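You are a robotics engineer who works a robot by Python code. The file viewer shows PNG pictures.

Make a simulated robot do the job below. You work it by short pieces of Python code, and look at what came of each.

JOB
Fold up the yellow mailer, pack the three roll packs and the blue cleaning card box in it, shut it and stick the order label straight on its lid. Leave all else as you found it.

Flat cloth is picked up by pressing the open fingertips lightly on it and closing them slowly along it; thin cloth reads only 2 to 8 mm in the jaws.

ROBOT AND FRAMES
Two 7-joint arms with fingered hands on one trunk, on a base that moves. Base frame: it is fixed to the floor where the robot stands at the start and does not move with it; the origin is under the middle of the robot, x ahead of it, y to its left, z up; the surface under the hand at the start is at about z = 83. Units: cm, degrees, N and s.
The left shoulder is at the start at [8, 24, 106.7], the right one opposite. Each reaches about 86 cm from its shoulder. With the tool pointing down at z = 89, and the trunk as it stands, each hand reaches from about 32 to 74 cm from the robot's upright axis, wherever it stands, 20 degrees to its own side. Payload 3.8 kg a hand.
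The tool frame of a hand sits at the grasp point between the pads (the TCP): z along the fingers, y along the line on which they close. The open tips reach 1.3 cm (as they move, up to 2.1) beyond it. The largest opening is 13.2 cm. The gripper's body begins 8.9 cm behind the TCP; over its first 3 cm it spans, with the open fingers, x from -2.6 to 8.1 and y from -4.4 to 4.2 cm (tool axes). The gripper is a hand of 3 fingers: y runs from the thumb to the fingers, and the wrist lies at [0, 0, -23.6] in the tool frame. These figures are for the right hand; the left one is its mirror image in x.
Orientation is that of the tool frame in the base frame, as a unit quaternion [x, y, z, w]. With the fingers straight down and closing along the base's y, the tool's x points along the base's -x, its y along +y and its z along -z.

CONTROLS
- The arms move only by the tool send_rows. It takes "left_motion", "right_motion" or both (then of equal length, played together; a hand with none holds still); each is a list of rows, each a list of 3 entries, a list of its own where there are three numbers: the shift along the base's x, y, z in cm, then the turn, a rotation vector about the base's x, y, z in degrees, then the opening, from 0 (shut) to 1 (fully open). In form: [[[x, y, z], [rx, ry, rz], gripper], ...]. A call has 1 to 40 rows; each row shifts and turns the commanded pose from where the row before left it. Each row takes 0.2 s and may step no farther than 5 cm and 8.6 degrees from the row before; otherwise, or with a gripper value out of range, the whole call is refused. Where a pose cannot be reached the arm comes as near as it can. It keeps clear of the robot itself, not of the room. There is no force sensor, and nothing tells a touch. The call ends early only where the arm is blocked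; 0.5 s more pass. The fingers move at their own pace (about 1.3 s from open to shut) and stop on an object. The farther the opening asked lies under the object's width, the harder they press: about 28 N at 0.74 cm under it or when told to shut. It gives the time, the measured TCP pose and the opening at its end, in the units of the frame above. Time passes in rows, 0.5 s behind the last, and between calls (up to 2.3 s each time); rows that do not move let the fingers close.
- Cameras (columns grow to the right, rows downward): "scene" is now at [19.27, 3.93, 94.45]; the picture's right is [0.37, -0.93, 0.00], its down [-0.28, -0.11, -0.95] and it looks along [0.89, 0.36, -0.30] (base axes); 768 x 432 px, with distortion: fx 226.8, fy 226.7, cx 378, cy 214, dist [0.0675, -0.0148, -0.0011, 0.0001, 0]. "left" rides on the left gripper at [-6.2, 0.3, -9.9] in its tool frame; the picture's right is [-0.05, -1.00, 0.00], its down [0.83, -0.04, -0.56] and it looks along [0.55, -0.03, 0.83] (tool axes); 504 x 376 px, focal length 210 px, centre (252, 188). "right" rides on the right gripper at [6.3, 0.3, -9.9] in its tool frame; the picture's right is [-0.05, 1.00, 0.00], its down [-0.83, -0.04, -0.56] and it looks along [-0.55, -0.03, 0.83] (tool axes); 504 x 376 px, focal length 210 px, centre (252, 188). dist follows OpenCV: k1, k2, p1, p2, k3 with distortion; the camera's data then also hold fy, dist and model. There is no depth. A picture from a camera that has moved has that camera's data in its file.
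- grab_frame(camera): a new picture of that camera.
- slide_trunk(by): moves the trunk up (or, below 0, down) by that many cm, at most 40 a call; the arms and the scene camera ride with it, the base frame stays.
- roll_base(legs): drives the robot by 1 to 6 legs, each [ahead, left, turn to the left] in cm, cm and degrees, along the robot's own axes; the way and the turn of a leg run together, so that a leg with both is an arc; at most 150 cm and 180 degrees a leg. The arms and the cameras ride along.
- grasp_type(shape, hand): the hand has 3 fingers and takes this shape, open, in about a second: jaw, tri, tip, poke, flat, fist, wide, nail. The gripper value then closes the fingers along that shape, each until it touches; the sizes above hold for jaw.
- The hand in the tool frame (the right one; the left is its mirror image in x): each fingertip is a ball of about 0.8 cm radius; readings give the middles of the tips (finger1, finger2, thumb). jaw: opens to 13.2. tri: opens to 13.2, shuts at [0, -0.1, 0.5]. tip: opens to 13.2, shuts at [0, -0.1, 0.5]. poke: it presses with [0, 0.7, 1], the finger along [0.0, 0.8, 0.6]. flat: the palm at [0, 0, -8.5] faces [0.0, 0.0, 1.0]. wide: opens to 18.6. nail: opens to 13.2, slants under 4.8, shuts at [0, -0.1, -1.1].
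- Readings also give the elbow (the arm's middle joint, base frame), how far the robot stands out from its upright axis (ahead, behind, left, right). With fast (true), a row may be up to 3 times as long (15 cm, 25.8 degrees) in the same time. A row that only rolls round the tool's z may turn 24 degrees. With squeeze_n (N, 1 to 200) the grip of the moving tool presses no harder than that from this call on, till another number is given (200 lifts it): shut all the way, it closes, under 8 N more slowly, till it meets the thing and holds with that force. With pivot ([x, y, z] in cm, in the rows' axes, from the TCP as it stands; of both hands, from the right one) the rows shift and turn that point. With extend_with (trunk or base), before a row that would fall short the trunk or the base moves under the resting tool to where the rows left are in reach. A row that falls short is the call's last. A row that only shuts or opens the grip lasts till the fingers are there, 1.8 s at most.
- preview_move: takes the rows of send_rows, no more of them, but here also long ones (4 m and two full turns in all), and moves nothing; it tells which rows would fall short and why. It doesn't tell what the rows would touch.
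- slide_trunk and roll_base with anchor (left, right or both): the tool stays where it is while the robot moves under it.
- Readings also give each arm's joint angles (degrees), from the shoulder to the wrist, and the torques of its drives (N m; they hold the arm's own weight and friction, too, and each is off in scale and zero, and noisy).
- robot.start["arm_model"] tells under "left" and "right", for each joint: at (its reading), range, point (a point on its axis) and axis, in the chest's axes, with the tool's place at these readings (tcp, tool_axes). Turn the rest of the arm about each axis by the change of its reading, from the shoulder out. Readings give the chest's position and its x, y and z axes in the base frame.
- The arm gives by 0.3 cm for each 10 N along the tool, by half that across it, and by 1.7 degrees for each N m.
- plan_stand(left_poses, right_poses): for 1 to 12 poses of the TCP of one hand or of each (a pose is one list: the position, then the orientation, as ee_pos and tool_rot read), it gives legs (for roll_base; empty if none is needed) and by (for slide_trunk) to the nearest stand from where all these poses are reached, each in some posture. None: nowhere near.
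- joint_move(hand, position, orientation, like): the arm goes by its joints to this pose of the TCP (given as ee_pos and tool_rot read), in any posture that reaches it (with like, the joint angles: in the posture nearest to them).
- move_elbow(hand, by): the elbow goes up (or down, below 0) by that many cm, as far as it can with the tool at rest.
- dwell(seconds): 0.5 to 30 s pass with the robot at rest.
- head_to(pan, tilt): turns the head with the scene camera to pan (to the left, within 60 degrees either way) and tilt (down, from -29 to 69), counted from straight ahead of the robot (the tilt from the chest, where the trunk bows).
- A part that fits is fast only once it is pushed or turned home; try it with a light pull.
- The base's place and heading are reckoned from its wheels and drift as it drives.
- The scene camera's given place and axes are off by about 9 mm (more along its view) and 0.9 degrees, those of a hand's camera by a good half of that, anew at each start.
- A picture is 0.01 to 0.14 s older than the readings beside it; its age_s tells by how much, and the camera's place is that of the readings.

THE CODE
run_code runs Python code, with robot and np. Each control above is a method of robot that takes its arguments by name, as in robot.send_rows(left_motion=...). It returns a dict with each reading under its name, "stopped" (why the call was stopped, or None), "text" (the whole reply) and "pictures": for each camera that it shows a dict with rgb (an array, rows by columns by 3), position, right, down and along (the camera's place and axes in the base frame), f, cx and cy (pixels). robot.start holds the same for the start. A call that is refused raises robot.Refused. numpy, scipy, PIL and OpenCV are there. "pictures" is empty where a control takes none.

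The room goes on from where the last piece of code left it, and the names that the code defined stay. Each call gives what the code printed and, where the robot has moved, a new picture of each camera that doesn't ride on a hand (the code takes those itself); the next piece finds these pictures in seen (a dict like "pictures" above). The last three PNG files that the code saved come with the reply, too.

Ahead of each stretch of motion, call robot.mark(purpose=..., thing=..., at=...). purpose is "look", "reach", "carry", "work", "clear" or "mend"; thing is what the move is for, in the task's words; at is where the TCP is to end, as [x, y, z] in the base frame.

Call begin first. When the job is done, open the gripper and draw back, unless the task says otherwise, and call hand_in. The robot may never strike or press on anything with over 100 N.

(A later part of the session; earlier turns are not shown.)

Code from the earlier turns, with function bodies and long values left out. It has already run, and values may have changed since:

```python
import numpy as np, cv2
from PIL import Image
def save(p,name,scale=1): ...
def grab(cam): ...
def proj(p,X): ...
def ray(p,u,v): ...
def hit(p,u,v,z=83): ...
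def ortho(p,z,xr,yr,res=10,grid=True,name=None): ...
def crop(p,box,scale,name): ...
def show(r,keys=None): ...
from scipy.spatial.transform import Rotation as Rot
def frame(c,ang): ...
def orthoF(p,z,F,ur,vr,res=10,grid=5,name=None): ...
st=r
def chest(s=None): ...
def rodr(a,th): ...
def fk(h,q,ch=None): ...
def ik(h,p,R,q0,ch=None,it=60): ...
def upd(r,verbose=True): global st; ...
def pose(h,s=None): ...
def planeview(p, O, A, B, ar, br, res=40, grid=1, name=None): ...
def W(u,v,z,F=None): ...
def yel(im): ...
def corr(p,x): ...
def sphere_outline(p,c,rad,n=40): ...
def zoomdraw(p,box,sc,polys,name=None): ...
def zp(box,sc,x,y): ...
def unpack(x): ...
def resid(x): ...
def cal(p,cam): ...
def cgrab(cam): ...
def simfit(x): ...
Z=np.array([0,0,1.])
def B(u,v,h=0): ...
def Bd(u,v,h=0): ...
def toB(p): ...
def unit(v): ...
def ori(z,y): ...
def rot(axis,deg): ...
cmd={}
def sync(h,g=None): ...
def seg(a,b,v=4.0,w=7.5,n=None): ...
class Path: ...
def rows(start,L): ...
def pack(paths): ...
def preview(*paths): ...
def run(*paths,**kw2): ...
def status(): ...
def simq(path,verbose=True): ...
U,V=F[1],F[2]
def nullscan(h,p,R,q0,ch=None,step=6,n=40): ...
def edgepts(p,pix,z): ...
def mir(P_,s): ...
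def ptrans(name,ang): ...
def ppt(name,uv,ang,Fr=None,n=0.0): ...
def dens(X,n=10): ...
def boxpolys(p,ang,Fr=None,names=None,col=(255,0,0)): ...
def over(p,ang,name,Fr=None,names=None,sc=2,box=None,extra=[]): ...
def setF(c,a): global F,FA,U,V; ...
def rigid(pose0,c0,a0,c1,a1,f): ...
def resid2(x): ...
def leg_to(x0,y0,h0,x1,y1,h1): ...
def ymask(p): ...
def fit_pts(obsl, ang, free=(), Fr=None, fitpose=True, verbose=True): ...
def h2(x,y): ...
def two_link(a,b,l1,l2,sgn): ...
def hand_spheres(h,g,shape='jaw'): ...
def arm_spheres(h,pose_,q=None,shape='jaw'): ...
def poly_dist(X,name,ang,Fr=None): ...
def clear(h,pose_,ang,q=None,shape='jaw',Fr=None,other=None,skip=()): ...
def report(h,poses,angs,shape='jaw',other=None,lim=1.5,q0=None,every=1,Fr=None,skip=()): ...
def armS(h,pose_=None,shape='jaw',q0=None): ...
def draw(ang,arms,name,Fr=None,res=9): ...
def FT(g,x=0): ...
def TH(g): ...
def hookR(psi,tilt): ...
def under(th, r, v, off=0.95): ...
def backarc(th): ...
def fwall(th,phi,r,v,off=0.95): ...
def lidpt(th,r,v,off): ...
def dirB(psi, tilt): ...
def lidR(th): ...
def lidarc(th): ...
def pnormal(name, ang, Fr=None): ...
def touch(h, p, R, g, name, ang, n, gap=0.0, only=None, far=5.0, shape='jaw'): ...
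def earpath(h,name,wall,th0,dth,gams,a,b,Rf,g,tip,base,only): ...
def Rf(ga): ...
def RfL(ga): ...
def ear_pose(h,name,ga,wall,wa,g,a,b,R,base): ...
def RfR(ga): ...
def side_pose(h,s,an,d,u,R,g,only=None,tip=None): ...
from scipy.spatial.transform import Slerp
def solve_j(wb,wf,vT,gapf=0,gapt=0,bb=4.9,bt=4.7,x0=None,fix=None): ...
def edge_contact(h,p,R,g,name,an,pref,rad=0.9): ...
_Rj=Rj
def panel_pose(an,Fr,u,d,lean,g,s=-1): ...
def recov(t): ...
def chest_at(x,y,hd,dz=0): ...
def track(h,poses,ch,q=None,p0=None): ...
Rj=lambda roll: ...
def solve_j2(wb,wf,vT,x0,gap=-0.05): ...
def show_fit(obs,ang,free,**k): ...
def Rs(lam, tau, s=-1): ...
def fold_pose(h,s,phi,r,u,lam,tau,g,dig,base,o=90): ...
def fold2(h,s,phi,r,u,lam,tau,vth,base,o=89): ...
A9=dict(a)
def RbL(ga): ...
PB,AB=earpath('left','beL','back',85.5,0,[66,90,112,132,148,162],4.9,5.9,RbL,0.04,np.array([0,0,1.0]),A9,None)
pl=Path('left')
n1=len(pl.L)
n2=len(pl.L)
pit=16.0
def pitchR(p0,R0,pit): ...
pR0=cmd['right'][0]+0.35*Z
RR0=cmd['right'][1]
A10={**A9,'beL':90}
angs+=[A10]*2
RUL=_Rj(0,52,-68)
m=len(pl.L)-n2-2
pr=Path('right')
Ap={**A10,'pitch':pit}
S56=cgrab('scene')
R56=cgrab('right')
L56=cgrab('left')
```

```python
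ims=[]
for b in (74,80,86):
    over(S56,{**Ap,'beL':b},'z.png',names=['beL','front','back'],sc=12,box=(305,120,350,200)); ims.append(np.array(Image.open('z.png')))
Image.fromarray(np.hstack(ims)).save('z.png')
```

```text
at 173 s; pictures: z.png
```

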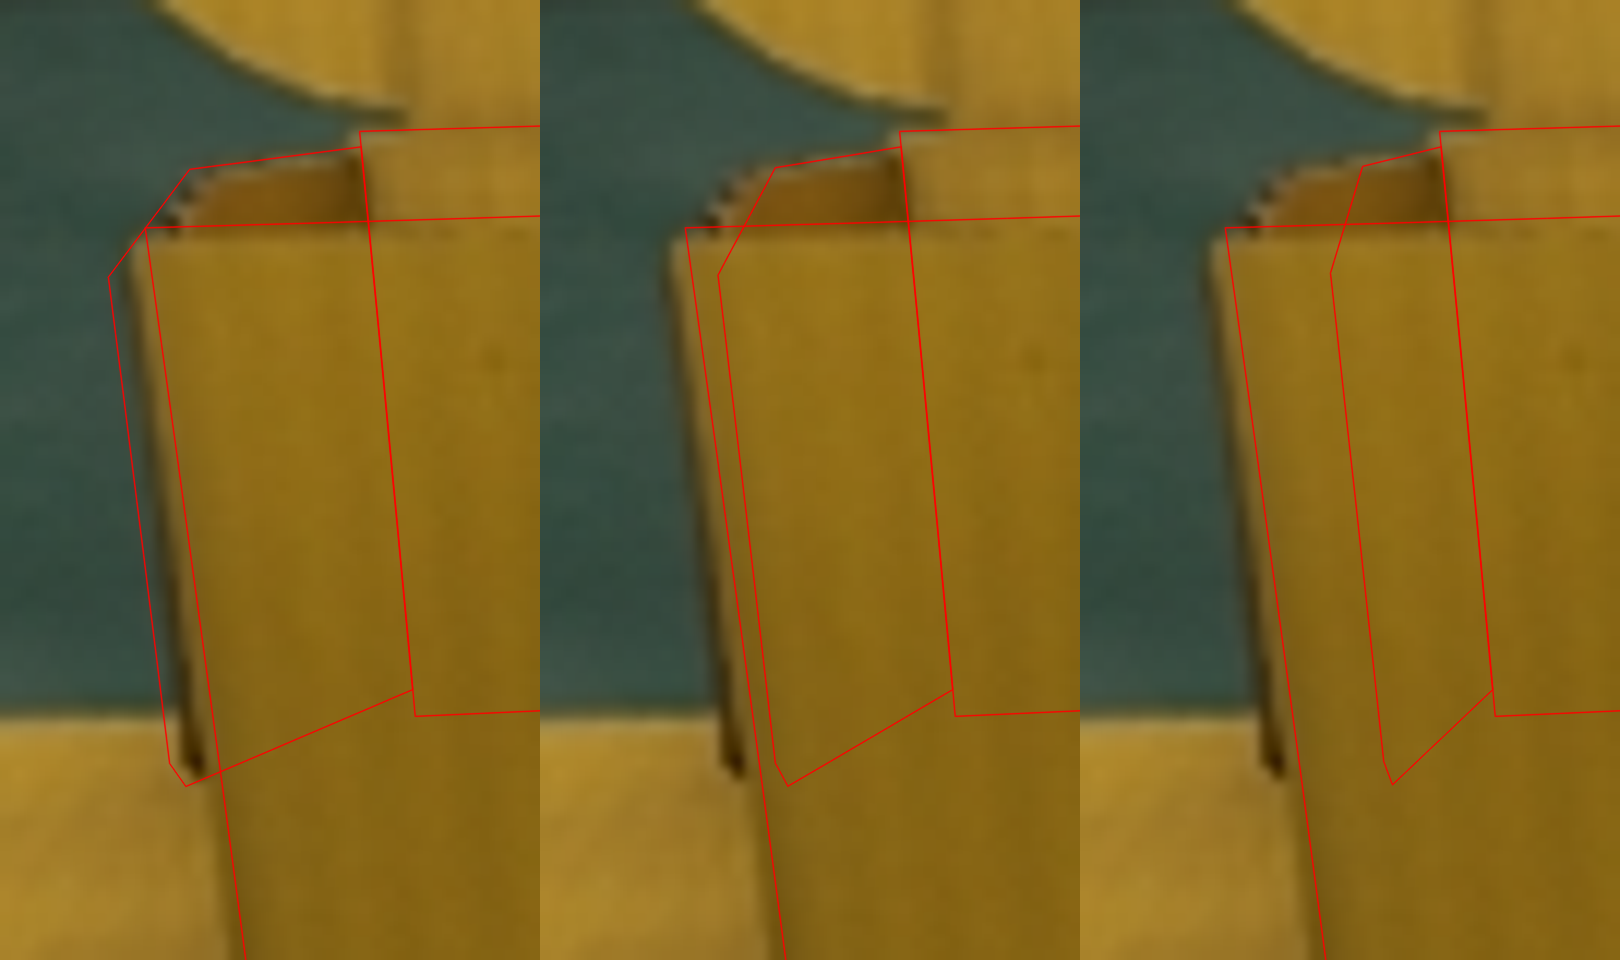

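```python
A10['beL']=77
def Rs2(lam,tau): return rot(U,-tau)@ori(dirB(0,lam),V)
RIIL=Rs2(12,48)
print(np.degrees(Rot.from_matrix(RIIL@RUL.T).magnitude()))
sl=Slerp([0,1],Rot.from_matrix([RUL,RIIL]))
pl=Path('left')
for q_ in ((-5.2,30.6,2.45),(-5.1,29.8,2.45),(-5.0,29.2,2.5),(-5.0,28.7,2.55),(-4.9,28.1,3.0)): pl.to(B(*q_),RUL,0.03,n=1)
angs=[{**A10,'pitch':p_,'oL':o_} for p_,o_ in ((16,2),(12,7),(8,12),(4,17),(0,21))]
seq=[(27,0),(35,0),(43,.1),(50,.21),(57,.32),(64,.43),(71,.54),(77,.65),(83,.76),(88,.87),(91,1.0)]
for th,ro in seq:
    an={**A10,'oL':th,'beL':77 if th<30 else min(90,77+(th-30)*0.3)}
    u=np.interp(th,[0,30,90],[-5,-4.8,-1.5]); d=np.interp(th,[0,40,80],[14.6,14,14.2])
    pl.to(*side_pose('left',1,an,d,u,sl(ro).as_matrix(),0.03,tip=np.array([0,0,0.5])),n=1); angs.append(an)
q=report('left',pl.L,angs,lim=1.5,other=armS('right',(pR0,RR0,0)))
RAISE=list(pl.L); RANG=angs
def foldL(phi,r,u,lam,tau,g,o=90,only='th',base=None):
    s1=min(0.78*phi,70+0.17*max(phi-90,0)); an={**(base or A10),'oL':o,'sL':s1,'iL':phi-s1,'beL':90,'feL':90}
    R=Rs2(lam,tau); X=ppt('iL',(u,21.887+r),an)[0]; n=-pnormal('iL',an)
    return (touch('left',X+0.8*n-R@TH(g),R,g,'iL',an,n,only=only,far=2.5),R,g),an
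def foldL2(phi,r,u,lam,tau,vf,o=89):
    g=0.3
    for i in range(6):
        ps,an=foldL(phi,r,u,lam,tau,g,o); v=toB(ps[0]+ps[1]@FT(g,0))[1]; g=max(0,g+(vf-v)/13.2)
    return ps,an
FP=[foldL(*q_) for q_ in ((18,5.5,-1.5,12,42,.03),(34,5.6,-1.5,13,34,.03),(49,5.7,-1.5,14,26,.03),(63,5.8,-1.5,14,18,.03),(76,5.9,-1.5,14,10,.05),(87,6,-1.5,14,2,.17),(93,6,-1.5,14,-5,.3),(94,6,-1.5,14,-8,.43),(95,6,-1.5,14,-7,.53))]
FP+=[foldL2(*q_) for q_ in ((107,6,-1.5,14,-5,15.0),(120,5.9,-1.5,14,-2,14.6),(133,5.7,-1.5,14,0,14.35),(145,5.5,-1.5,14,0,14.25),(155,5.3,-1.5,14,0,14.2),(165,5.1,-1.5,14,0,14.15))]
q=report('left',[x[0] for x in FP],[x[1] for x in FP],lim=1.5,q0=q,other=armS('right',(pR0,RR0,0)),skip=('beL','feL'))
```

```text
75.72622310154813
0 [-5.2 30.6  2.5] q [26, 77, -39, 109, -64, 32, -149]  {'iL': (-0.21, 'f1d'), 'table': (0.4, 'f2d')}
1 [-5.1 29.8  2.5] q [27, 77, -41, 109, -66, 32, -147]  {'iL': (-0.13, 'f1d'), 'table': (0.4, 'f2d')}
2 [-5.  29.2  2.5] q [28, 77, -42, 109, -68, 31, -145]  {'iL': (0.07, 'f1d'), 'table': (0.45, 'f2d')}
3 [-5.  28.7  2.5] q [29, 76, -42, 110, -69, 31, -143]  {'iL': (0.49, 'f1m'), 'table': (0.5, 'f2d')}
4 [-4.9 28.1  3. ] q [30, 76, -43, 111, -70, 30, -141]  {'iL': (0.32, 'f1m'), 'table': (0.95, 'f2d')}
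5 [-5.  27.2  4.9] q [33, 78, -44, 113, -72, 30, -136]  {'iL': (0.0, 'f1m')}
6 [-4.7 26.2  6.9] q [36, 79, -45, 115, -74, 30, -131]  {'iL': (0.01, 'thm')}
7 [-4.2 25.3  8.4] q [40, 79, -46, 116, -75, 32, -119]  {'iL': (0.0, 'thm')}
8 [-3.8 24.4  9.7] q [44, 79, -48, 116, -77, 33, -107]  {'iL': (0.0, 'thm')}
9 [-3.5 23.  11.1] q [48, 79, -50, 117, -78, 34, -95]  {'iL': (0.0, 'thm')}
10 [-3.1 21.6 12.3] q [52, 77, -51, 117, -80, 36, -82]  {'iL': (0.01, 'thm')}
11 [-2.7 19.8 13.3] q [56, 75, -53, 116, -82, 38, -70]  {'iL': (-0.0, 'thd')}
12 [-2.3 18.5 13.9] q [59, 73, -54, 116, -83, 39, -59]  {'iL': (-0.0, 'thd')}
13 [-2.  17.  14.4] q [61, 71, -55, 115, -84, 40, -49]  {'iL': (-0.0, 'thd')}
14 [-1.7 15.7 14.7] q [63, 69, -56, 113, -84, 41, -40]  {'iL': (0.0, 'thd')}
15 [-1.6 14.9 14.8] q [64, 68, -56, 113, -84, 41, -30]  {'iL': (-0.0, 'thd')}
0 [-1.6 13.3 14.2] q [70, 65, -60, 112, -91, 46, -22]  {'iL': (-0.0, 'thd')}
1 [-1.6 11.7 14. ] q [77, 60, -64, 112, -98, 54, -13]  {'iL': (-0.0, 'thd')}
2 [-1.6 10.3 13.4] q [83, 55, -68, 111, -102, 61, -7]  {'iL': (-0.0, 'thd')}
3 [-1.6  9.1 12.5] q [87, 49, -71, 107, -104, 69, -5]  {'iL': (-0.0, 'thd')}
4 [-1.6  8.4 11.4] q [91, 43, -75, 103, -104, 75, -4]  {'iL': (-0.12, 'f2d')}
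5 [-1.6  8.6 10.4] q [94, 38, -78, 99, -104, 81, -4]  {'sL': (1.18, 'f2d'), 'iL': (-0.22, 'f2d')}
6 [-1.6  9.3 10. ] q [96, 35, -81, 95, -103, 86, -4]  {'oL': (0.62, 'f2d'), 'sL': (-0.0, 'f2d'), 'iL': (-0.09, 'f2d')}
7 [-1.6 10.1 10.2] q [97, 34, -82, 95, -103, 88, -5]  {'oL': (0.75, 'f2d'), 'sL': (0.68, 'f2d'), 'iL': (-0.0, 'thd')}
8 [-1.6 10.7 10.1] q [96, 36, -81, 96, -103, 87, -5]  {'iL': (-0.0, 'thd')}
9 [-1.6 10.8  8.8] q [94, 37, -81, 97, -105, 85, -4]  {'oL': (0.76, 'f2d'), 'sL': (0.84, 'f1d'), 'iL': (-0.0, 'thd')}
10 [-1.6 10.8  7.2] q [92, 38, -81, 99, -107, 81, -4]  {'oL': (0.35, 'f1d'), 'sL': (0.9, 'f1d'), 'iL': (-0.0, 'thd')}
11 [-1.6 11.   6. ] q [90, 39, -82, 99, -108, 78, -4]  {'oL': (0.13, 'f1d'), 'sL': (1.42, 'f1d'), 'iL': (-0.0, 'thd')}
12 [-1.6 11.4  5.1] q [89, 39, -82, 100, -109, 78, -4]  {'oL': (0.05, 'f1d'), 'iL': (-0.0, 'thd')}
13 [-1.6 11.8  4.6] q [89, 40, -82, 100, -110, 77, -4]  {'oL': (0.0, 'f1d'), 'iL': (-0.0, 'thd')}
14 [-1.6 12.2  4.3] q [88, 40, -83, 100, -110, 77, -4]  {'oL': (-0.04, 'f1d'), 'iL': (0.0, 'thd')}
at 173 s; pictures: none, as the robot has not moved
```

```python
pl.L=RAISE[:10]
pr=Path('right'); pr.wait(1)
for p_ in (12,8,4): pr.to(*pitchR(pR0,RR0,p_),0,n=1)
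pr.to(pR0-0.35*Z,RR0,0,n=1); pr.wait(len(pl.L)-len(pr.L))
robot.mark(purpose='work',thing='left side panel of the yellow mailer',at=RAISE[-1][0].tolist())
run(pl,pr)
S57=cgrab('scene'); R57=cgrab('right'); L57=cgrab('left')
an=RANG[9]
over(S57,an,'s.png'); over(L57,an,'l.png')
```

```text
t 175.6 rows 10 stopped: None
  left box [-3.36 23.14 11.12] meas-cmd [0.09 0.1  0.01] drot [ 0.   0.4 -0.1] w 0.42 tips [[-1.2, 1.18, 0.49], [1.23, 1.03, 0.49], [0.02, -1.05, 0.49]] q [48.7, 78.6, -49.7, 116.4, -77.5, 34.9, -94.9]
  right box [-8.39 -4.41  5.53] meas-cmd [0.07 0.22 0.38] drot [ 0.1 -0.2 -0.1] w 0.52 tips [[1.15, 0.84, 0.45], [-1.2, 0.78, 0.38], [0.02, -0.68, 0.22]] q [44.2, 49.9, -32.3, 103.9, 90.2, -77.2, 40.7]
at 176 s; pictures: scene, s.png, l.png
```

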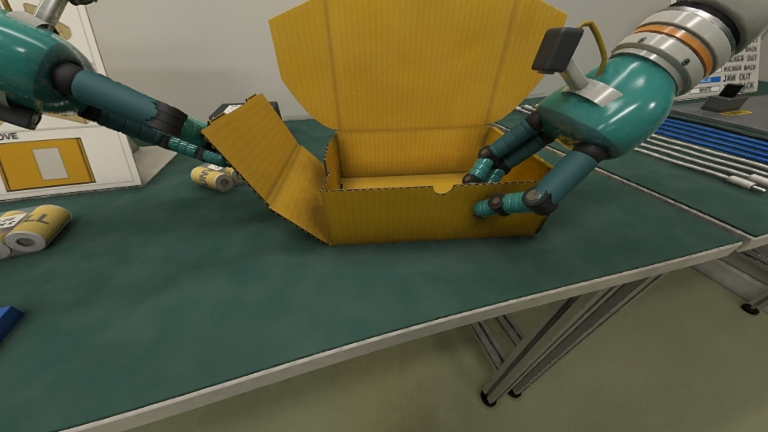

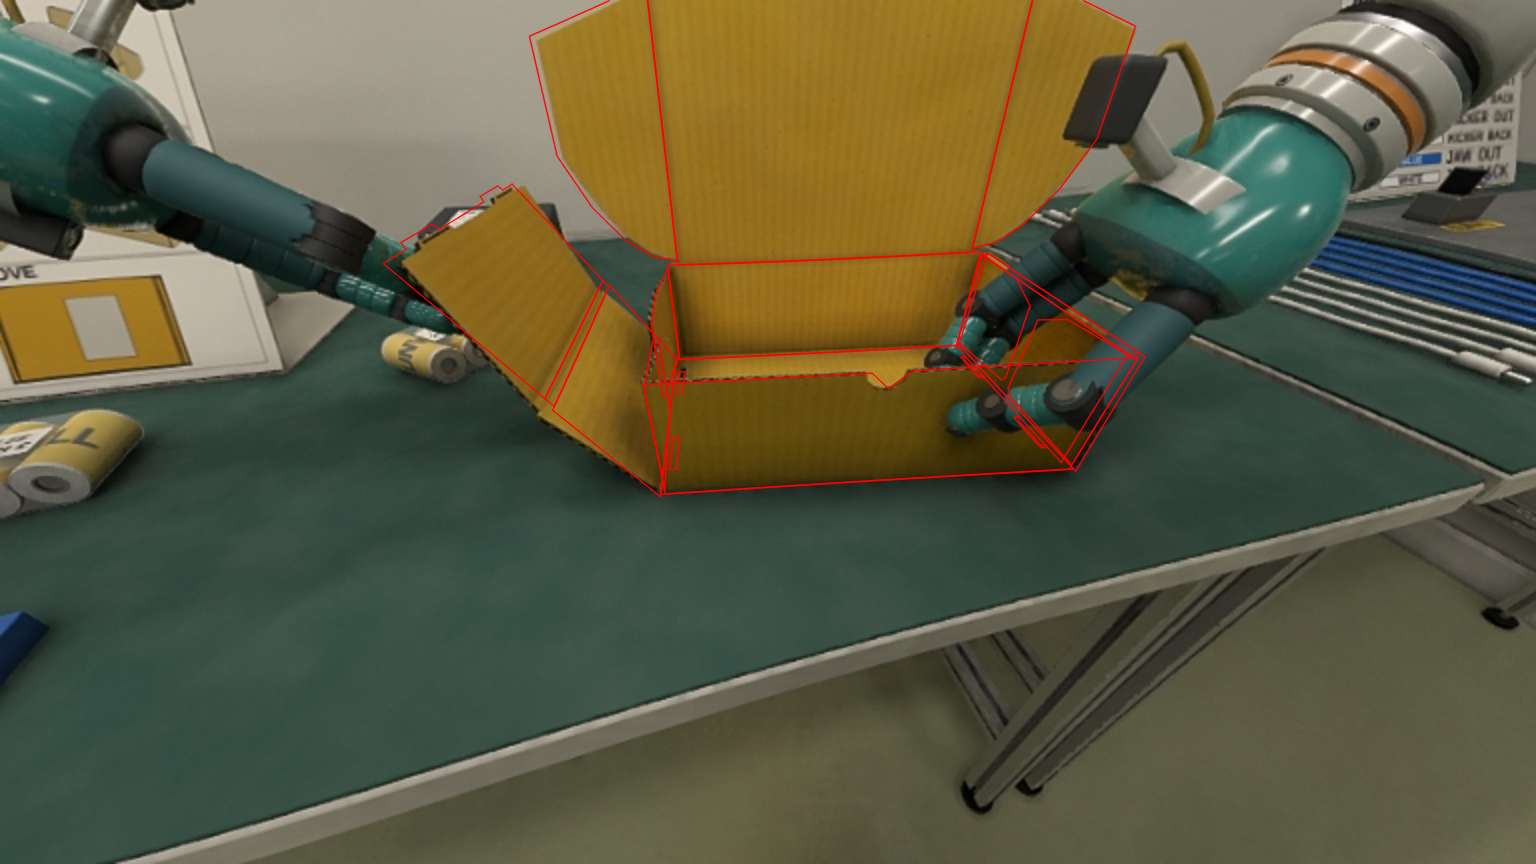

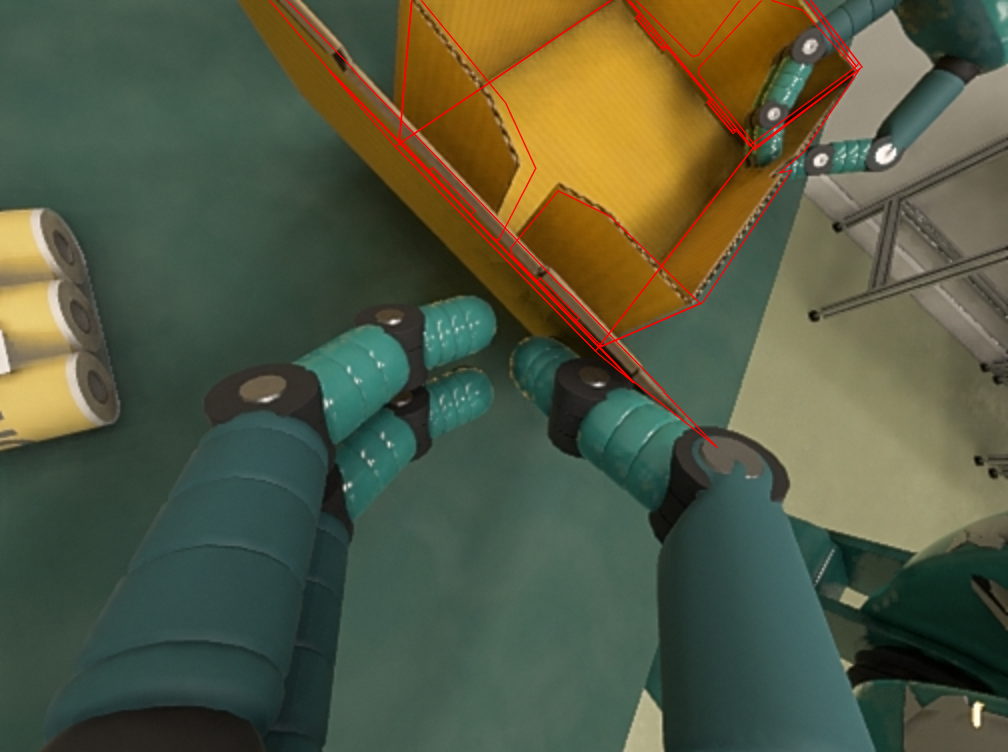

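```python
status()
import inspect
print(len(RAISE), RANG)
for x in RAISE[8:]: print(toB(x[0]).round(2), x[2:] )
print(A10)
S=cgrab('scene'); L=cgrab('left'); Rr=cgrab('right')
from PIL import Image
Image.fromarray(S['rgb']).resize((1536,864),Image.LANCZOS).save('s.png')
Image.fromarray(L['rgb']).resize((1008,752),Image.LANCZOS).save('l.png')
Image.fromarray(Rr['rgb']).resize((1008,752),Image.LANCZOS).save('r.png')
```

```text
left box [-3.36 23.14 11.12] meas-cmd [0.09 0.1  0.01] drot [ 0.   0.4 -0.1] w 0.42 tips [[-1.2, 1.18, 0.49], [1.23, 1.03, 0.49], [0.02, -1.05, 0.49]] q [48.7, 78.6, -49.7, 116.4, -77.5, 34.9, -94.9]
  right box [-8.39 -4.41  5.53] meas-cmd [0.07 0.22 0.38] drot [ 0.1 -0.2 -0.1] w 0.52 tips [[1.15, 0.84, 0.45], [-1.2, 0.78, 0.38], [0.02, -0.68, 0.22]] q [44.2, 49.9, -32.3, 103.9, 90.2, -77.2, 40.7]
16 [{'back': np.float64(85.43312263387976), 'front': np.float64(88.79266435453631), 'lid': np.float64(-1.6869031202921405), 'wL': np.float64(3.3704504012835197), 'beL': 77, 'feL': np.float64(88.73028108119298), 'beR': 90, 'feR': 90, 'pitch': 16, 'oR': 90, 'sR': 90, 'iR': 90, 'oL': 2}, {'back': np.float64(85.43312263387976), 'front': np.float64(88.79266435453631), 'lid': np.float64(-1.6869031202921405), 'wL': np.float64(3.3704504012835197), 'beL': 77, 'feL': np.float64(88.73028108119298), 'beR': 90, 'feR': 90, 'pitch': 12, 'oR': 90, 'sR': 90, 'iR': 90, 'oL': 7}, {'back': np.float64(85.43312263387976), 'front': np.float64(88.79266435453631), 'lid': np.float64(-1.6869031202921405), 'wL': np.float64(3.3704504012835197), 'beL': 77, 'feL': np.float64(88.73028108119298), 'beR': 90, 'feR': 90, 'pitch': 8, 'oR': 90, 'sR': 90, 'iR': 90, 'oL': 12}, {'back': np.float64(85.43312263387976), 'front': np.float64(88.79266435453631), 'lid': np.float64(-1.6869031202921405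), 'wL': np.float64(3.3704504012835197), 'beL': 77, 'feL': np.float64(88.73028108119298), 'beR': 90, 'feR': 90, 'pitch': 4, 'oR': 90, 'sR': 90, 'iR': 90, 'oL': 17}, {'back': np.float64(85.43312263387976), 'front': np.float64(88.79266435453631), 'lid': np.float64(-1.6869031202921405), 'wL': np.float64(3.3704504012835197), 'beL': 77, 'feL': np.float64(88.73028108119298), 'beR': 90, 'feR': 90, 'pitch': 0, 'oR': 90, 'sR': 90, 'iR': 90, 'oL': 21}, {'back': np.float64(85.43312263387976), 'front': np.float64(88.79266435453631), 'lid': np.float64(-1.6869031202921405), 'wL': np.float64(3.3704504012835197), 'beL': 77, 'feL': np.float64(88.73028108119298), 'beR': 90, 'feR': 90, 'pitch': 0, 'oR': 90, 'sR': 90, 'iR': 90, 'oL': 27}, {'back': np.float64(85.43312263387976), 'front': np.float64(88.79266435453631), 'lid': np.float64(-1.6869031202921405), 'wL': np.float64(3.3704504012835197), 'beL': 78.5, 'feL': np.float64(88.73028108119298), 'beR': 90, 'feR': 90, 'pitch': 0, 'oR': 90, 'sR': 90, 'iR': 90, 'oL': 35}, {'back': np.float64(85.43312263387976), 'front': np.float64(88.79266435453631), 'lid': np.float64(-1.6869031202921405), 'wL': np.float64(3.3704504012835197), 'beL': 80.9, 'feL': np.float64(88.73028108119298), 'beR': 90, 'feR': 90, 'pitch': 0, 'oR': 90, 'sR': 90, 'iR': 90, 'oL': 43}, {'back': np.float64(85.43312263387976), 'front': np.float64(88.79266435453631), 'lid': np.float64(-1.6869031202921405), 'wL': np.float64(3.3704504012835197), 'beL': 83.0, 'feL': np.float64(88.73028108119298), 'beR': 90, 'feR': 90, 'pitch': 0, 'oR': 90, 'sR': 90, 'iR': 90, 'oL': 50}, {'back': np.float64(85.43312263387976), 'front': np.float64(88.79266435453631), 'lid': np.float64(-1.6869031202921405), 'wL': np.float64(3.3704504012835197), 'beL': 85.1, 'feL': np.float64(88.73028108119298), 'beR': 90,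 'feR': 90, 'pitch': 0, 'oR': 90, 'sR': 90, 'iR': 90, 'oL': 57}, {'back': np.float64(85.43312263387976), 'front': np.float64(88.79266435453631), 'lid': np.float64(-1.6869031202921405), 'wL': np.float64(3.3704504012835197), 'beL': 87.2, 'feL': np.float64(88.73028108119298), 'beR': 90, 'feR': 90, 'pitch': 0, 'oR': 90, 'sR': 90, 'iR': 90, 'oL': 64}, {'back': np.float64(85.43312263387976), 'front': np.float64(88.79266435453631), 'lid': np.float64(-1.6869031202921405), 'wL': np.float64(3.3704504012835197), 'beL': 89.3, 'feL': np.float64(88.73028108119298), 'beR': 90, 'feR': 90, 'pitch': 0, 'oR': 90, 'sR': 90, 'iR': 90, 'oL': 71}, {'back': np.float64(85.43312263387976), 'front': np.float64(88.79266435453631), 'lid': np.float64(-1.6869031202921405), 'wL': np.float64(3.3704504012835197), 'beL': 90, 'feL': np.float64(88.73028108119298), 'beR': 90, 'feR': 90, 'pitch': 0, 'oR': 90, 'sR': 90, 'iR': 90, 'oL': 77}, {'back': np.float64(85.43312263387976), 'front': np.float64(88.79266435453631), 'lid': np.float64(-1.6869031202921405), 'wL': np.float64(3.3704504012835197), 'beL': 90, 'feL': np.float64(88.73028108119298), 'beR': 90, 'feR': 90, 'pitch': 0, 'oR': 90, 'sR': 90, 'iR': 90, 'oL': 83}, {'back': np.float64(85.43312263387976), 'front': np.float64(88.79266435453631), 'lid': np.float64(-1.6869031202921405), 'wL': np.float64(3.3704504012835197), 'beL': 90, 'feL': np.float64(88.73028108119298), 'beR': 90, 'feR': 90, 'pitch': 0, 'oR': 90, 'sR': 90, 'iR': 90, 'oL': 88}, {'back': np.float64(85.43312263387976), 'front': np.float64(88.79266435453631), 'lid': np.float64(-1.6869031202921405), 'wL': np.float64(3.3704504012835197), 'beL': 90, 'feL': np.float64(88.73028108119298), 'beR': 90, 'feR': 90, 'pitch': 0, 'oR': 90, 'sR': 90, 'iR': 90, 'oL': 91}]
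[-3.84 24.39  9.71] (np.float64(0.03),)
[-3.45 23.05 11.11] (np.float64(0.03),)
[-3.06 21.6  12.28] (np.float64(0.03),)
[-2.67 19.82 13.33] (np.float64(0.03),)
[-2.34 18.46 13.95] (np.float64(0.03),)
[-2.   17.   14.42] (np.float64(0.03),)
[-1.72 15.73 14.68] (np.float64(0.03),)
[-1.6  14.93 14.77] (np.float64(0.03),)
{'back': np.float64(85.43312263387976), 'front': np.float64(88.79266435453631), 'lid': np.float64(-1.6869031202921405), 'wL': np.float64(3.3704504012835197), 'beL': 77, 'feL': np.float64(88.73028108119298), 'beR': 90, 'feR': 90, 'pitch': 0, 'oR': 90, 'sR': 90, 'iR': 90, 'oL': np.float64(0.40459752169447305)}
at 176 s; pictures: s.png, l.png, r.png
```

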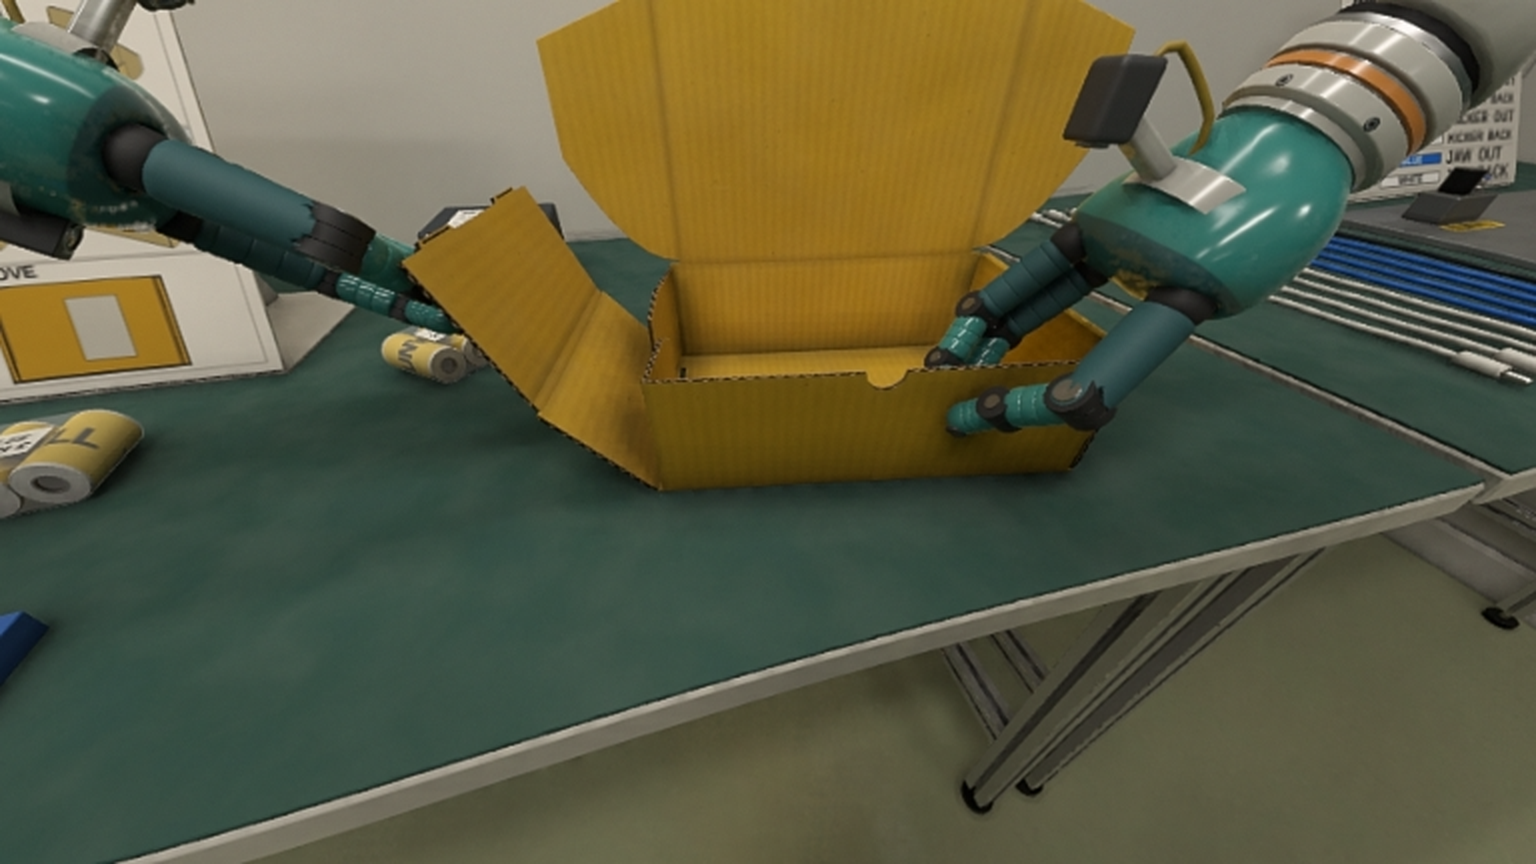

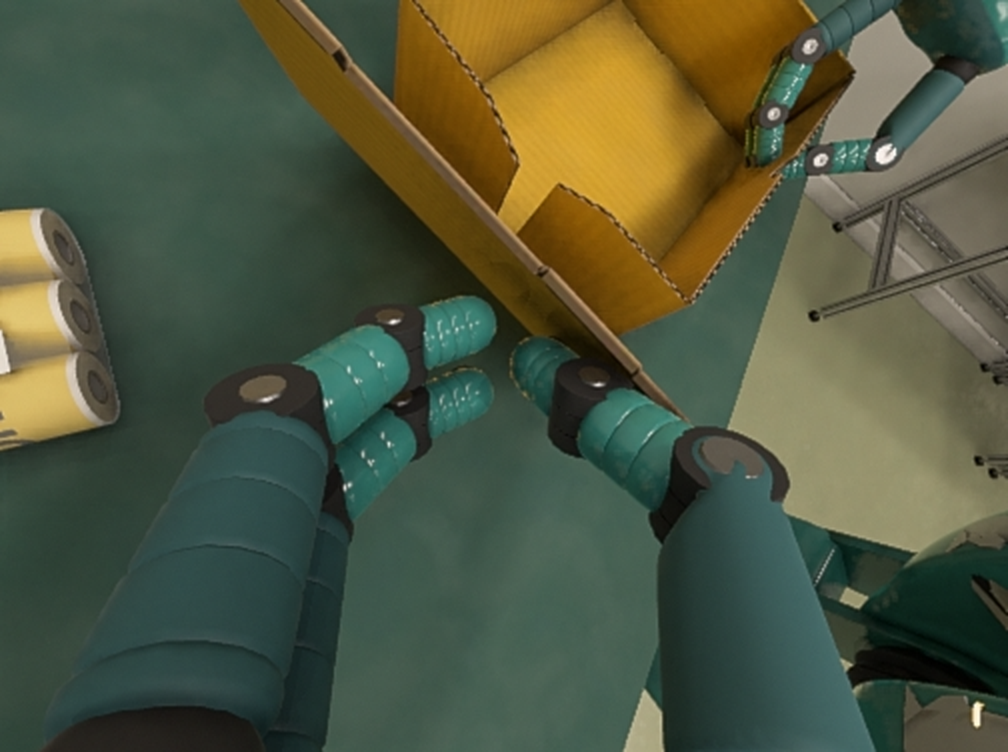

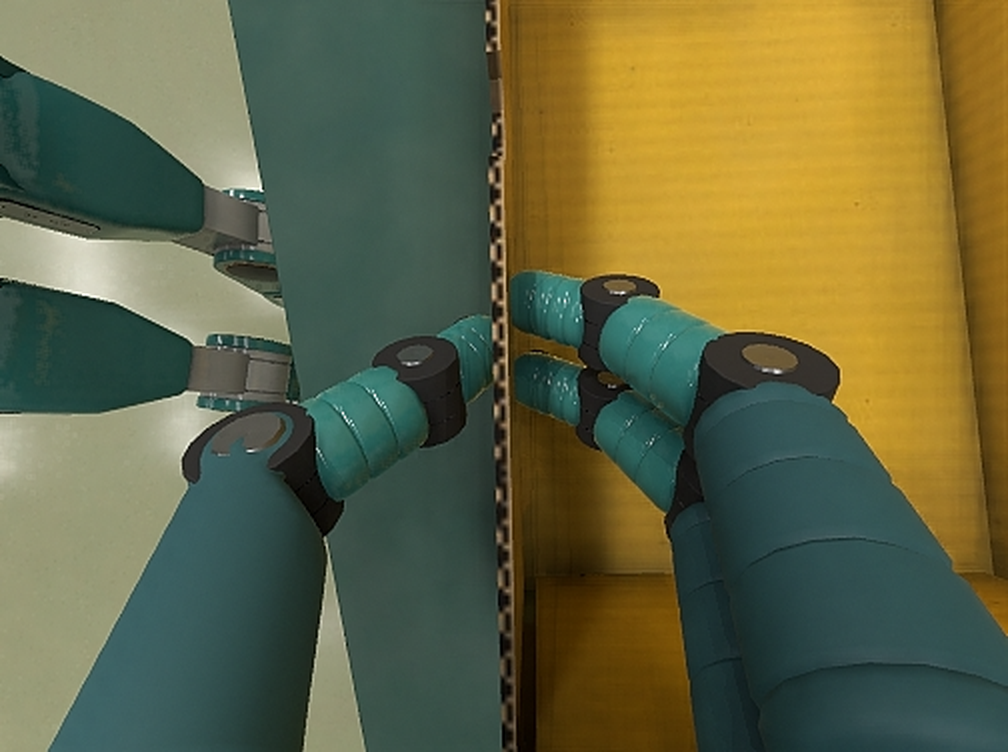

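```python
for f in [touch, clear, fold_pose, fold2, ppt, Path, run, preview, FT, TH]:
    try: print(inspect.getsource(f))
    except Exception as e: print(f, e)
print(len(FP))
for x in FP:
    ps=x[0] if isinstance(x[0],tuple) else x
    print(toB(ps[0]).round(2), round(float(ps[2]),2), (np.array([U,V,Z])@ps[1][:,2]).round(2))
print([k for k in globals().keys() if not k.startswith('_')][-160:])
```

```text
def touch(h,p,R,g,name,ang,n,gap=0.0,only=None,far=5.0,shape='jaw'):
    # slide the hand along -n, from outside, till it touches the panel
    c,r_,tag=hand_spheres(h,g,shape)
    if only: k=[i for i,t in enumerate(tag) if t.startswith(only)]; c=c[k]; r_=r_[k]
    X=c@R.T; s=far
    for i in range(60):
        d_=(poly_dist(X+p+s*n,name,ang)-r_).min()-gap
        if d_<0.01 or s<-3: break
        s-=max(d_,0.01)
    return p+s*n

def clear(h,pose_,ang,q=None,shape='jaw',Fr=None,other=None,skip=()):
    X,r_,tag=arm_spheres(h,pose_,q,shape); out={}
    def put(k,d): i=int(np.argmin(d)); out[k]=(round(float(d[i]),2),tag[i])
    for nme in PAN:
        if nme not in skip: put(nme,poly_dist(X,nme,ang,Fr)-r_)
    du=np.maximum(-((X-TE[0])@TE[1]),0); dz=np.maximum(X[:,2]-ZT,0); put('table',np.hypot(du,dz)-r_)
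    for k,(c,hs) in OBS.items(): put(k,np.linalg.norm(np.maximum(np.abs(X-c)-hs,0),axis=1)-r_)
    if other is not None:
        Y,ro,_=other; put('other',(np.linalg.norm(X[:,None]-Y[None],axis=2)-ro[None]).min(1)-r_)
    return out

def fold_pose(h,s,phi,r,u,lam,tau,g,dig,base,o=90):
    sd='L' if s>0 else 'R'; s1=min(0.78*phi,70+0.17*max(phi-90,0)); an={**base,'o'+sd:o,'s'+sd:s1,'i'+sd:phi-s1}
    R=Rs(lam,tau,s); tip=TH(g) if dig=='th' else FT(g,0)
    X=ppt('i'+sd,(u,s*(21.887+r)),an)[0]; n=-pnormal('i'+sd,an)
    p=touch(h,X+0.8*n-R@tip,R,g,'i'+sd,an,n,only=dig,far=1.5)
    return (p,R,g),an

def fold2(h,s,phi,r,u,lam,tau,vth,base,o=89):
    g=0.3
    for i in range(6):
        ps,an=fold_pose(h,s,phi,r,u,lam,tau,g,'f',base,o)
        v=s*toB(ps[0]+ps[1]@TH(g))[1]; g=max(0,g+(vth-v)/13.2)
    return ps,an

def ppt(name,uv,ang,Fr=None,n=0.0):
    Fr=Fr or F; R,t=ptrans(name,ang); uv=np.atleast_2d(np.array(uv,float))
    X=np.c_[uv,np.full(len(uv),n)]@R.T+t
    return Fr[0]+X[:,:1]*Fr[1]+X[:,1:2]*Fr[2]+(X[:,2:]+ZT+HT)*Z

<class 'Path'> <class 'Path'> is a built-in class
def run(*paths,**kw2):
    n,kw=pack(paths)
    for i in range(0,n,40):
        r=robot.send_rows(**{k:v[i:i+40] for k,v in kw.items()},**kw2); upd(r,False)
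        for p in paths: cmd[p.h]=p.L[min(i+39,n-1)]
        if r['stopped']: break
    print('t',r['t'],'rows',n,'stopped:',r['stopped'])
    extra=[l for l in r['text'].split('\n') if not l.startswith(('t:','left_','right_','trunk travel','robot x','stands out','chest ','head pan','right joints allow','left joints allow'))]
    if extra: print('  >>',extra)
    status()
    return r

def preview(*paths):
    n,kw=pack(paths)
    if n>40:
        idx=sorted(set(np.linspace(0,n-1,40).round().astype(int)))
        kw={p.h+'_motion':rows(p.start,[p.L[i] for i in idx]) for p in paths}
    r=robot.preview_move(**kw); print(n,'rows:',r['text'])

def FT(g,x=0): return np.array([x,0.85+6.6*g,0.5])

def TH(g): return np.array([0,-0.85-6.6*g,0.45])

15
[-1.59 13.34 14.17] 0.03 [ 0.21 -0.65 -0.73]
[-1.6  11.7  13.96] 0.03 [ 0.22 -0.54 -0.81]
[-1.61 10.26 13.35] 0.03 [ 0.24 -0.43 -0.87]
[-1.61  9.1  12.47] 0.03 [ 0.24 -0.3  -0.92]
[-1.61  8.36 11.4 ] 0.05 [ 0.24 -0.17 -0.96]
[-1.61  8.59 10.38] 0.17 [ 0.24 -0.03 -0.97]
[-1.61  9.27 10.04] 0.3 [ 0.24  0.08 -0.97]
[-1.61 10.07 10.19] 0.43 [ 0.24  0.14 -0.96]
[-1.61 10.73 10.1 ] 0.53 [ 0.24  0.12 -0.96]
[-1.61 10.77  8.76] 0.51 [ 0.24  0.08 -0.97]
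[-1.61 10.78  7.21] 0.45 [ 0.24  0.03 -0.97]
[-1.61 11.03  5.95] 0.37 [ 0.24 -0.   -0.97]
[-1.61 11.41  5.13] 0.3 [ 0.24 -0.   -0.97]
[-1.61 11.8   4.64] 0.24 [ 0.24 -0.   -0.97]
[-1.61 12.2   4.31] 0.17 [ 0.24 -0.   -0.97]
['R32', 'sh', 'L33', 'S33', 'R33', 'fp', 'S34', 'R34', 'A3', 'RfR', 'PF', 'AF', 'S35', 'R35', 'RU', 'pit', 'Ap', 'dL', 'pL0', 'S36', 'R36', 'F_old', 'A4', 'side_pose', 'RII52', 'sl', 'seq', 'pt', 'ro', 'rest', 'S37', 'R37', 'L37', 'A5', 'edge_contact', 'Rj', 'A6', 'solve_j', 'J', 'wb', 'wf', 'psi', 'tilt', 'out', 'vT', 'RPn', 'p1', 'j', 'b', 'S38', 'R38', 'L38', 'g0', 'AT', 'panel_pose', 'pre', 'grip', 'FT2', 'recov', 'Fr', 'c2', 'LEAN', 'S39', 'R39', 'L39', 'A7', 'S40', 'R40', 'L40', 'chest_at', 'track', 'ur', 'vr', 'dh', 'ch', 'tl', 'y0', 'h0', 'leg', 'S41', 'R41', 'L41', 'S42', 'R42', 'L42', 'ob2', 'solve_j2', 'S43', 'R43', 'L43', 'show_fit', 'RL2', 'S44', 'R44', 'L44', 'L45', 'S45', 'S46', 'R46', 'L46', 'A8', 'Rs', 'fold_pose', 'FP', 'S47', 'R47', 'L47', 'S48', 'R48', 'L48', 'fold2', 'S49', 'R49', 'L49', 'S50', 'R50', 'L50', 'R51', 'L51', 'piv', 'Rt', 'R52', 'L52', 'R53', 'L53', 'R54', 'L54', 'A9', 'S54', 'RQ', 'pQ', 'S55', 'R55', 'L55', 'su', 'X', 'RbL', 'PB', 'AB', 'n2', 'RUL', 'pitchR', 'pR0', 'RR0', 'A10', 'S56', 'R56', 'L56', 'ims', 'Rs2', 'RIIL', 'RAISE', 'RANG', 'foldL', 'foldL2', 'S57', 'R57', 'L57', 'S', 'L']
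at 176 s; pictures: none, as the robot has not moved
```

```python
def fclear(ps,an):
    c,r_,tag=hand_spheres('left',ps[2],'jaw'); X=c@ps[1].T+ps[0]
    k=[i for i,t in enumerate(tag) if t.startswith('f')]
    return {nm:round(float((poly_dist(X[k],nm,an)-r_[k]).min()),2) for nm in ['iL','sL','oL']}
plan=[(18,5.3,12,42,.03),(33,5.3,13,34,.03),(48,5.3,14,25,.03),(62,5.3,14,16,.03),(75,5.3,14,7,.03),(87,5.3,14,-1,.06),(97,5.3,14,-7,.2),(105,5.3,14,-11,.38),(113,5.3,14,-11,.52)]
FP=[];FA_=[]
for phi,r,lam,tau,g in plan:
    ps,an=foldL(phi,r,-1.5,lam,tau,g,o=90); FP.append(ps); FA_.append(an)
for phi,r,lam,tau,vf in [(123,5.3,14,-8,14.4),(134,5.3,14,-4,14.3),(144,5.3,14,-1,14.2),(152,5.2,14,0,14.2),(159,5.1,14,0,14.2),(164,5.0,14,0,14.2)]:
    ps,an=foldL2(phi,r,-1.5,lam,tau,vf); FP.append(ps); FA_.append(an)
for ps,an in zip(FP,FA_):
    print(round(an['sL']+an['iL']),toB(ps[0]).round(2),round(float(ps[2]),2),'th',toB(ps[0]+ps[1]@TH(ps[2])).round(1),'f',toB(ps[0]+ps[1]@FT(ps[2])).round(1),fclear(ps,an))
oth=arm_spheres('right',cmd['right'],np.array(st['right_joint angles']),'jaw')
report('left',RAISE[10:]+FP,RANG[10:]+FA_,other=oth,lim=1.5,skip=('iL','sL','oL'))
```

```text
18 [-1.59 13.4  13.98] 0.03 th [-1.5 12.3 14.4] f [-1.5 13.9 12.9] {'iL': 0.83, 'sL': 2.86, 'oL': 3.44}
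33 [-1.6  11.96 13.75] 0.03 th [-1.5 10.8 14. ] f [-1.5 12.6 12.8] {'iL': 0.57, 'sL': 2.67, 'oL': 3.3}
48 [-1.61 10.65 13.17] 0.03 th [-1.5  9.5 13.2] f [-1.5 11.4 12.3] {'iL': 0.34, 'sL': 2.54, 'oL': 3.2}
62 [-1.61  9.6  12.36] 0.03 th [-1.5  8.5 12.2] f [-1.5 10.5 11.6] {'iL': 0.15, 'sL': 2.45, 'oL': 3.12}
75 [-1.61  8.84 11.43] 0.03 th [-1.5  7.7 11.1] f [-1.5  9.8 10.8] {'iL': 0.0, 'sL': 2.33, 'oL': 3.03}
87 [-1.61  8.55 10.43] 0.06 th [-1.5  7.3 10. ] f [-1.5  9.8 10. ] {'iL': -0.12, 'sL': 1.89, 'oL': 2.6}
97 [-1.61  9.24  9.71] 0.2 th [-1.5  7.1  9. ] f [-1.5 11.5  9.5] {'iL': -0.29, 'sL': 0.28, 'oL': 0.99}
105 [-1.61 10.34  9.31] 0.38 th [-1.5  7.1  8.2] f [-1.5 13.7  9.5] {'iL': 0.47, 'sL': 0.04, 'oL': 0.07}
113 [-1.61 11.35  8.73] 0.52 th [-1.5  7.2  7.5] f [-1.5 15.6  9.1] {'iL': 2.27, 'sL': 1.67, 'oL': 1.61}
123 [-1.61 10.94  7.56] 0.39 th [-1.5  7.6  6.7] f [-1.5 14.4  7.6] {'iL': 1.02, 'sL': 0.36, 'oL': 0.1}
134 [-1.61 11.15  6.35] 0.34 th [-1.5  8.1  5.7] f [-1.5 14.3  6.1] {'iL': 1.6, 'sL': 0.93, 'oL': 0.05}
144 [-1.61 11.41  5.41] 0.29 th [-1.5  8.6  4.9] f [-1.5 14.2  5. ] {'iL': 2.12, 'sL': 1.44, 'oL': -0.02}
152 [-1.61 11.71  4.91] 0.25 th [-1.5  9.2  4.5] f [-1.5 14.2  4.4] {'iL': 2.4, 'sL': 1.74, 'oL': -0.0}
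159 [-1.61 11.99  4.6 ] 0.21 th [-1.5  9.8  4.2] f [-1.5 14.2  4.1] {'iL': 2.17, 'sL': 1.92, 'oL': 0.0}
164 [-1.61 12.2   4.45] 0.17 th [-1.5 10.2  4. ] f [-1.5 14.2  4. ] {'iL': 1.92, 'sL': 2.03, 'oL': 0.01}
0 [-3.1 21.6 12.3] q [52, 77, -51, 117, -80, 36, -82]  {}
1 [-2.7 19.8 13.3] q [56, 75, -53, 116, -82, 38, -70]  {}
2 [-2.3 18.5 13.9] q [59, 73, -54, 116, -83, 39, -59]  {}
3 [-2.  17.  14.4] q [62, 71, -55, 115, -84, 40, -49]  {}
4 [-1.7 15.7 14.7] q [64, 69, -56, 113, -84, 41, -40]  {}
5 [-1.6 14.9 14.8] q [65, 68, -57, 112, -83, 41, -30]  {}
6 [-1.6 13.4 14. ] q [70, 65, -61, 112, -91, 46, -22]  {}
7 [-1.6 12.  13.7] q [77, 60, -65, 112, -98, 53, -13]  {}
8 [-1.6 10.6 13.2] q [83, 55, -68, 110, -102, 62, -7]  {}
9 [-1.6  9.6 12.4] q [88, 48, -72, 107, -103, 70, -5]  {}
10 [-1.6  8.8 11.4] q [92, 42, -76, 102, -104, 77, -4]  {}
11 [-1.6  8.5 10.4] q [95, 36, -79, 97, -103, 83, -4]  {}
12 [-1.6  9.2  9.7] q [96, 33, -82, 94, -103, 87, -5]  {'feL': (1.03, 'f2d')}
13 [-1.6 10.3  9.3] q [97, 32, -83, 93, -103, 89, -5]  {'feL': (0.66, 'f2d')}
14 [-1.6 11.3  8.7] q [96, 34, -84, 94, -104, 89, -5]  {}
15 [-1.6 10.9  7.6] q [94, 34, -83, 95, -105, 86, -5]  {'feL': (0.62, 'f2d'), 'beL': (1.05, 'f1d')}
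16 [-1.6 11.1  6.4] q [92, 37, -83, 97, -107, 82, -4]  {'feL': (0.46, 'f1d'), 'beL': (0.84, 'f1d')}
17 [-1.6 11.4  5.4] q [90, 39, -82, 99, -108, 79, -4]  {'feL': (0.38, 'f1d'), 'beL': (0.72, 'f1d')}
18 [-1.6 11.7  4.9] q [89, 40, -82, 100, -109, 77, -4]  {'feL': (0.38, 'f2d'), 'beL': (0.69, 'f1d')}
19 [-1.6 12.   4.6] q [89, 40, -83, 100, -109, 77, -4]  {'feL': (0.38, 'f2d'), 'beL': (0.68, 'f1d')}
20 [-1.6 12.2  4.4] q [88, 40, -83, 100, -110, 77, -4]  {'feL': (0.38, 'f2d'), 'beL': (0.67, 'f1d')}
at 176 s; pictures: none, as the robot has not moved
```

```python
plan=[(18,5.3,12,42,.03),(33,5.3,13,33,.03),(48,5.3,14,23,.03),(62,5.3,14,12,.03),(75,5.3,14,1,.03),(86,5.3,14,-8,.10),(94,5.3,14,-14,.26),(101,5.3,14,-15,.42),(110,5.3,14,-13,.52)]
FP=[];FA_=[]
for phi,r,lam,tau,g in plan:
    ps,an=foldL(phi,r,-1.5,lam,tau,g,o=90); FP.append(ps); FA_.append(an)
for phi,r,lam,tau,vf in [(122,5.3,14,-9,14.7),(134,5.3,14,-4,14.4),(144,5.3,14,-1,14.2),(152,5.2,14,0,14.2),(159,5.1,14,0,14.2),(164,5.0,14,0,14.2)]:
    ps,an=foldL2(phi,r,-1.5,lam,tau,vf); FP.append(ps); FA_.append(an)
for ps,an in zip(FP,FA_):
    print(round(an['sL']+an['iL']),toB(ps[0]).round(2),round(float(ps[2]),2),fclear(ps,an))
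report('left',FP[4:10],FA_[4:10],other=oth,lim=1.5,skip=('iL','sL','oL'),q0=[88,48,-72,107,-103,70,-5])
print(robot.start['arm_model']['left'][5] if isinstance(robot.start['arm_model']['left'],list) else robot.start['arm_model']['left'].keys())
```

```text
18 [-1.59 13.4  13.98] 0.03 {'iL': 0.83, 'sL': 2.86, 'oL': 3.44}
33 [-1.6  11.96 13.77] 0.03 {'iL': 0.61, 'sL': 2.69, 'oL': 3.32}
48 [-1.61 10.65 13.21] 0.03 {'iL': 0.41, 'sL': 2.58, 'oL': 3.24}
62 [-1.61  9.59 12.44] 0.03 {'iL': 0.3, 'sL': 2.53, 'oL': 3.21}
75 [-1.61  8.8  11.54] 0.03 {'iL': 0.23, 'sL': 2.5, 'oL': 3.2}
86 [-1.61  8.77 10.71] 0.1 {'iL': 0.34, 'sL': 1.72, 'oL': 2.43}
94 [-1.61  9.56 10.34] 0.26 {'iL': 0.61, 'sL': 0.63, 'oL': 1.15}
101 [-1.61 10.51  9.99] 0.42 {'iL': 1.34, 'sL': 1.07, 'oL': 1.12}
110 [-1.61 11.25  9.15] 0.52 {'iL': 2.28, 'sL': 1.7, 'oL': 1.66}
122 [-1.61 11.06  7.74] 0.42 {'iL': 1.21, 'sL': 0.53, 'oL': 0.39}
134 [-1.61 11.2   6.36] 0.35 {'iL': 1.69, 'sL': 1.02, 'oL': 0.15}
144 [-1.61 11.41  5.41] 0.29 {'iL': 2.12, 'sL': 1.44, 'oL': -0.02}
152 [-1.61 11.71  4.91] 0.25 {'iL': 2.4, 'sL': 1.74, 'oL': -0.0}
159 [-1.61 11.99  4.6 ] 0.21 {'iL': 2.17, 'sL': 1.92, 'oL': 0.0}
164 [-1.61 12.2   4.45] 0.17 {'iL': 1.92, 'sL': 2.03, 'oL': 0.01}
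0 [-1.6  8.8 11.5] q [95, 38, -78, 98, -103, 82, -4]  {}
1 [-1.6  8.8 10.7] q [98, 32, -82, 93, -102, 88, -5]  {}
2 [-1.6  9.6 10.3] q [99, 29, -84, 90, -102, 92, -6]  {}
3 [-1.6 10.5 10. ] q [99, 30, -85, 91, -102, 92, -6]  {}
4 [-1.6 11.3  9.2] q [97, 32, -84, 93, -103, 90, -5]  {}
5 [-1.6 11.1  7.7] q [95, 34, -84, 95, -105, 86, -5]  {'feL': (0.92, 'f2d'), 'beL': (1.37, 'f1d')}
dict_keys(['at', 'range', 'point', 'axis', 'slides', 'tcp', 'tool_axes'])
at 176 s; pictures: none, as the robot has not moved
```

```python
print(robot.start['arm_model']['left']['range'])
P=Path('left')
for ps in RAISE[10:]+FP[:3]: P.to(ps[0],ps[1],ps[2],v=2.0,w=8.0)
preview(P)
robot.mark(purpose='work',thing='left side wall of the yellow mailer',at=P.L[-1][0].tolist())
r=run(P)
def pics(tag='',which=('scene','left')):
    out={}
    for c in which:
        p=cgrab(c); out[c]=p; h,w=p['rgb'].shape[:2]
        Image.fromarray(p['rgb']).resize((2*w,2*h),Image.LANCZOS).save(c[0]+tag+'.png')
    return out
I58=pics()
```

```text
[[-66.0, 170.0], [-23.0, 147.0], [-147.0, 147.0], [2.0, 144.0], [-164.0, 164.0], [-115.0, 115.0], [-172.0, 172.0]]
17 rows: every row is in reach
left fingertips at the last pose, as now bent (base frame): [[36.8, 11.4, 95.6], [34.5, 11.2, 95.2], [35.6, 9.4, 96.3]]
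t 179.4 rows 17 stopped: None
  left box [-1.53 10.75 13.38] meas-cmd [0.08 0.11 0.17] drot [-0.2  0.1 -0. ] w 0.42 tips [[-1.2, 1.18, 0.49], [1.23, 1.03, 0.49], [0.02, -1.05, 0.49]] q [83.9, 54.0, -68.5, 109.9, -101.7, 64.2, -7.3]
  right box [-8.41 -4.42  5.53] meas-cmd [0.05 0.21 0.38] drot [ 0.1 -0.3 -0. ] w 0.52 tips [[1.15, 0.84, 0.45], [-1.2, 0.78, 0.38], [0.02, -0.68, 0.22]] q [44.2, 49.9, -32.3, 103.9, 90.2, -77.2, 40.7]
at 179 s; pictures: scene, s.png, l.png
```

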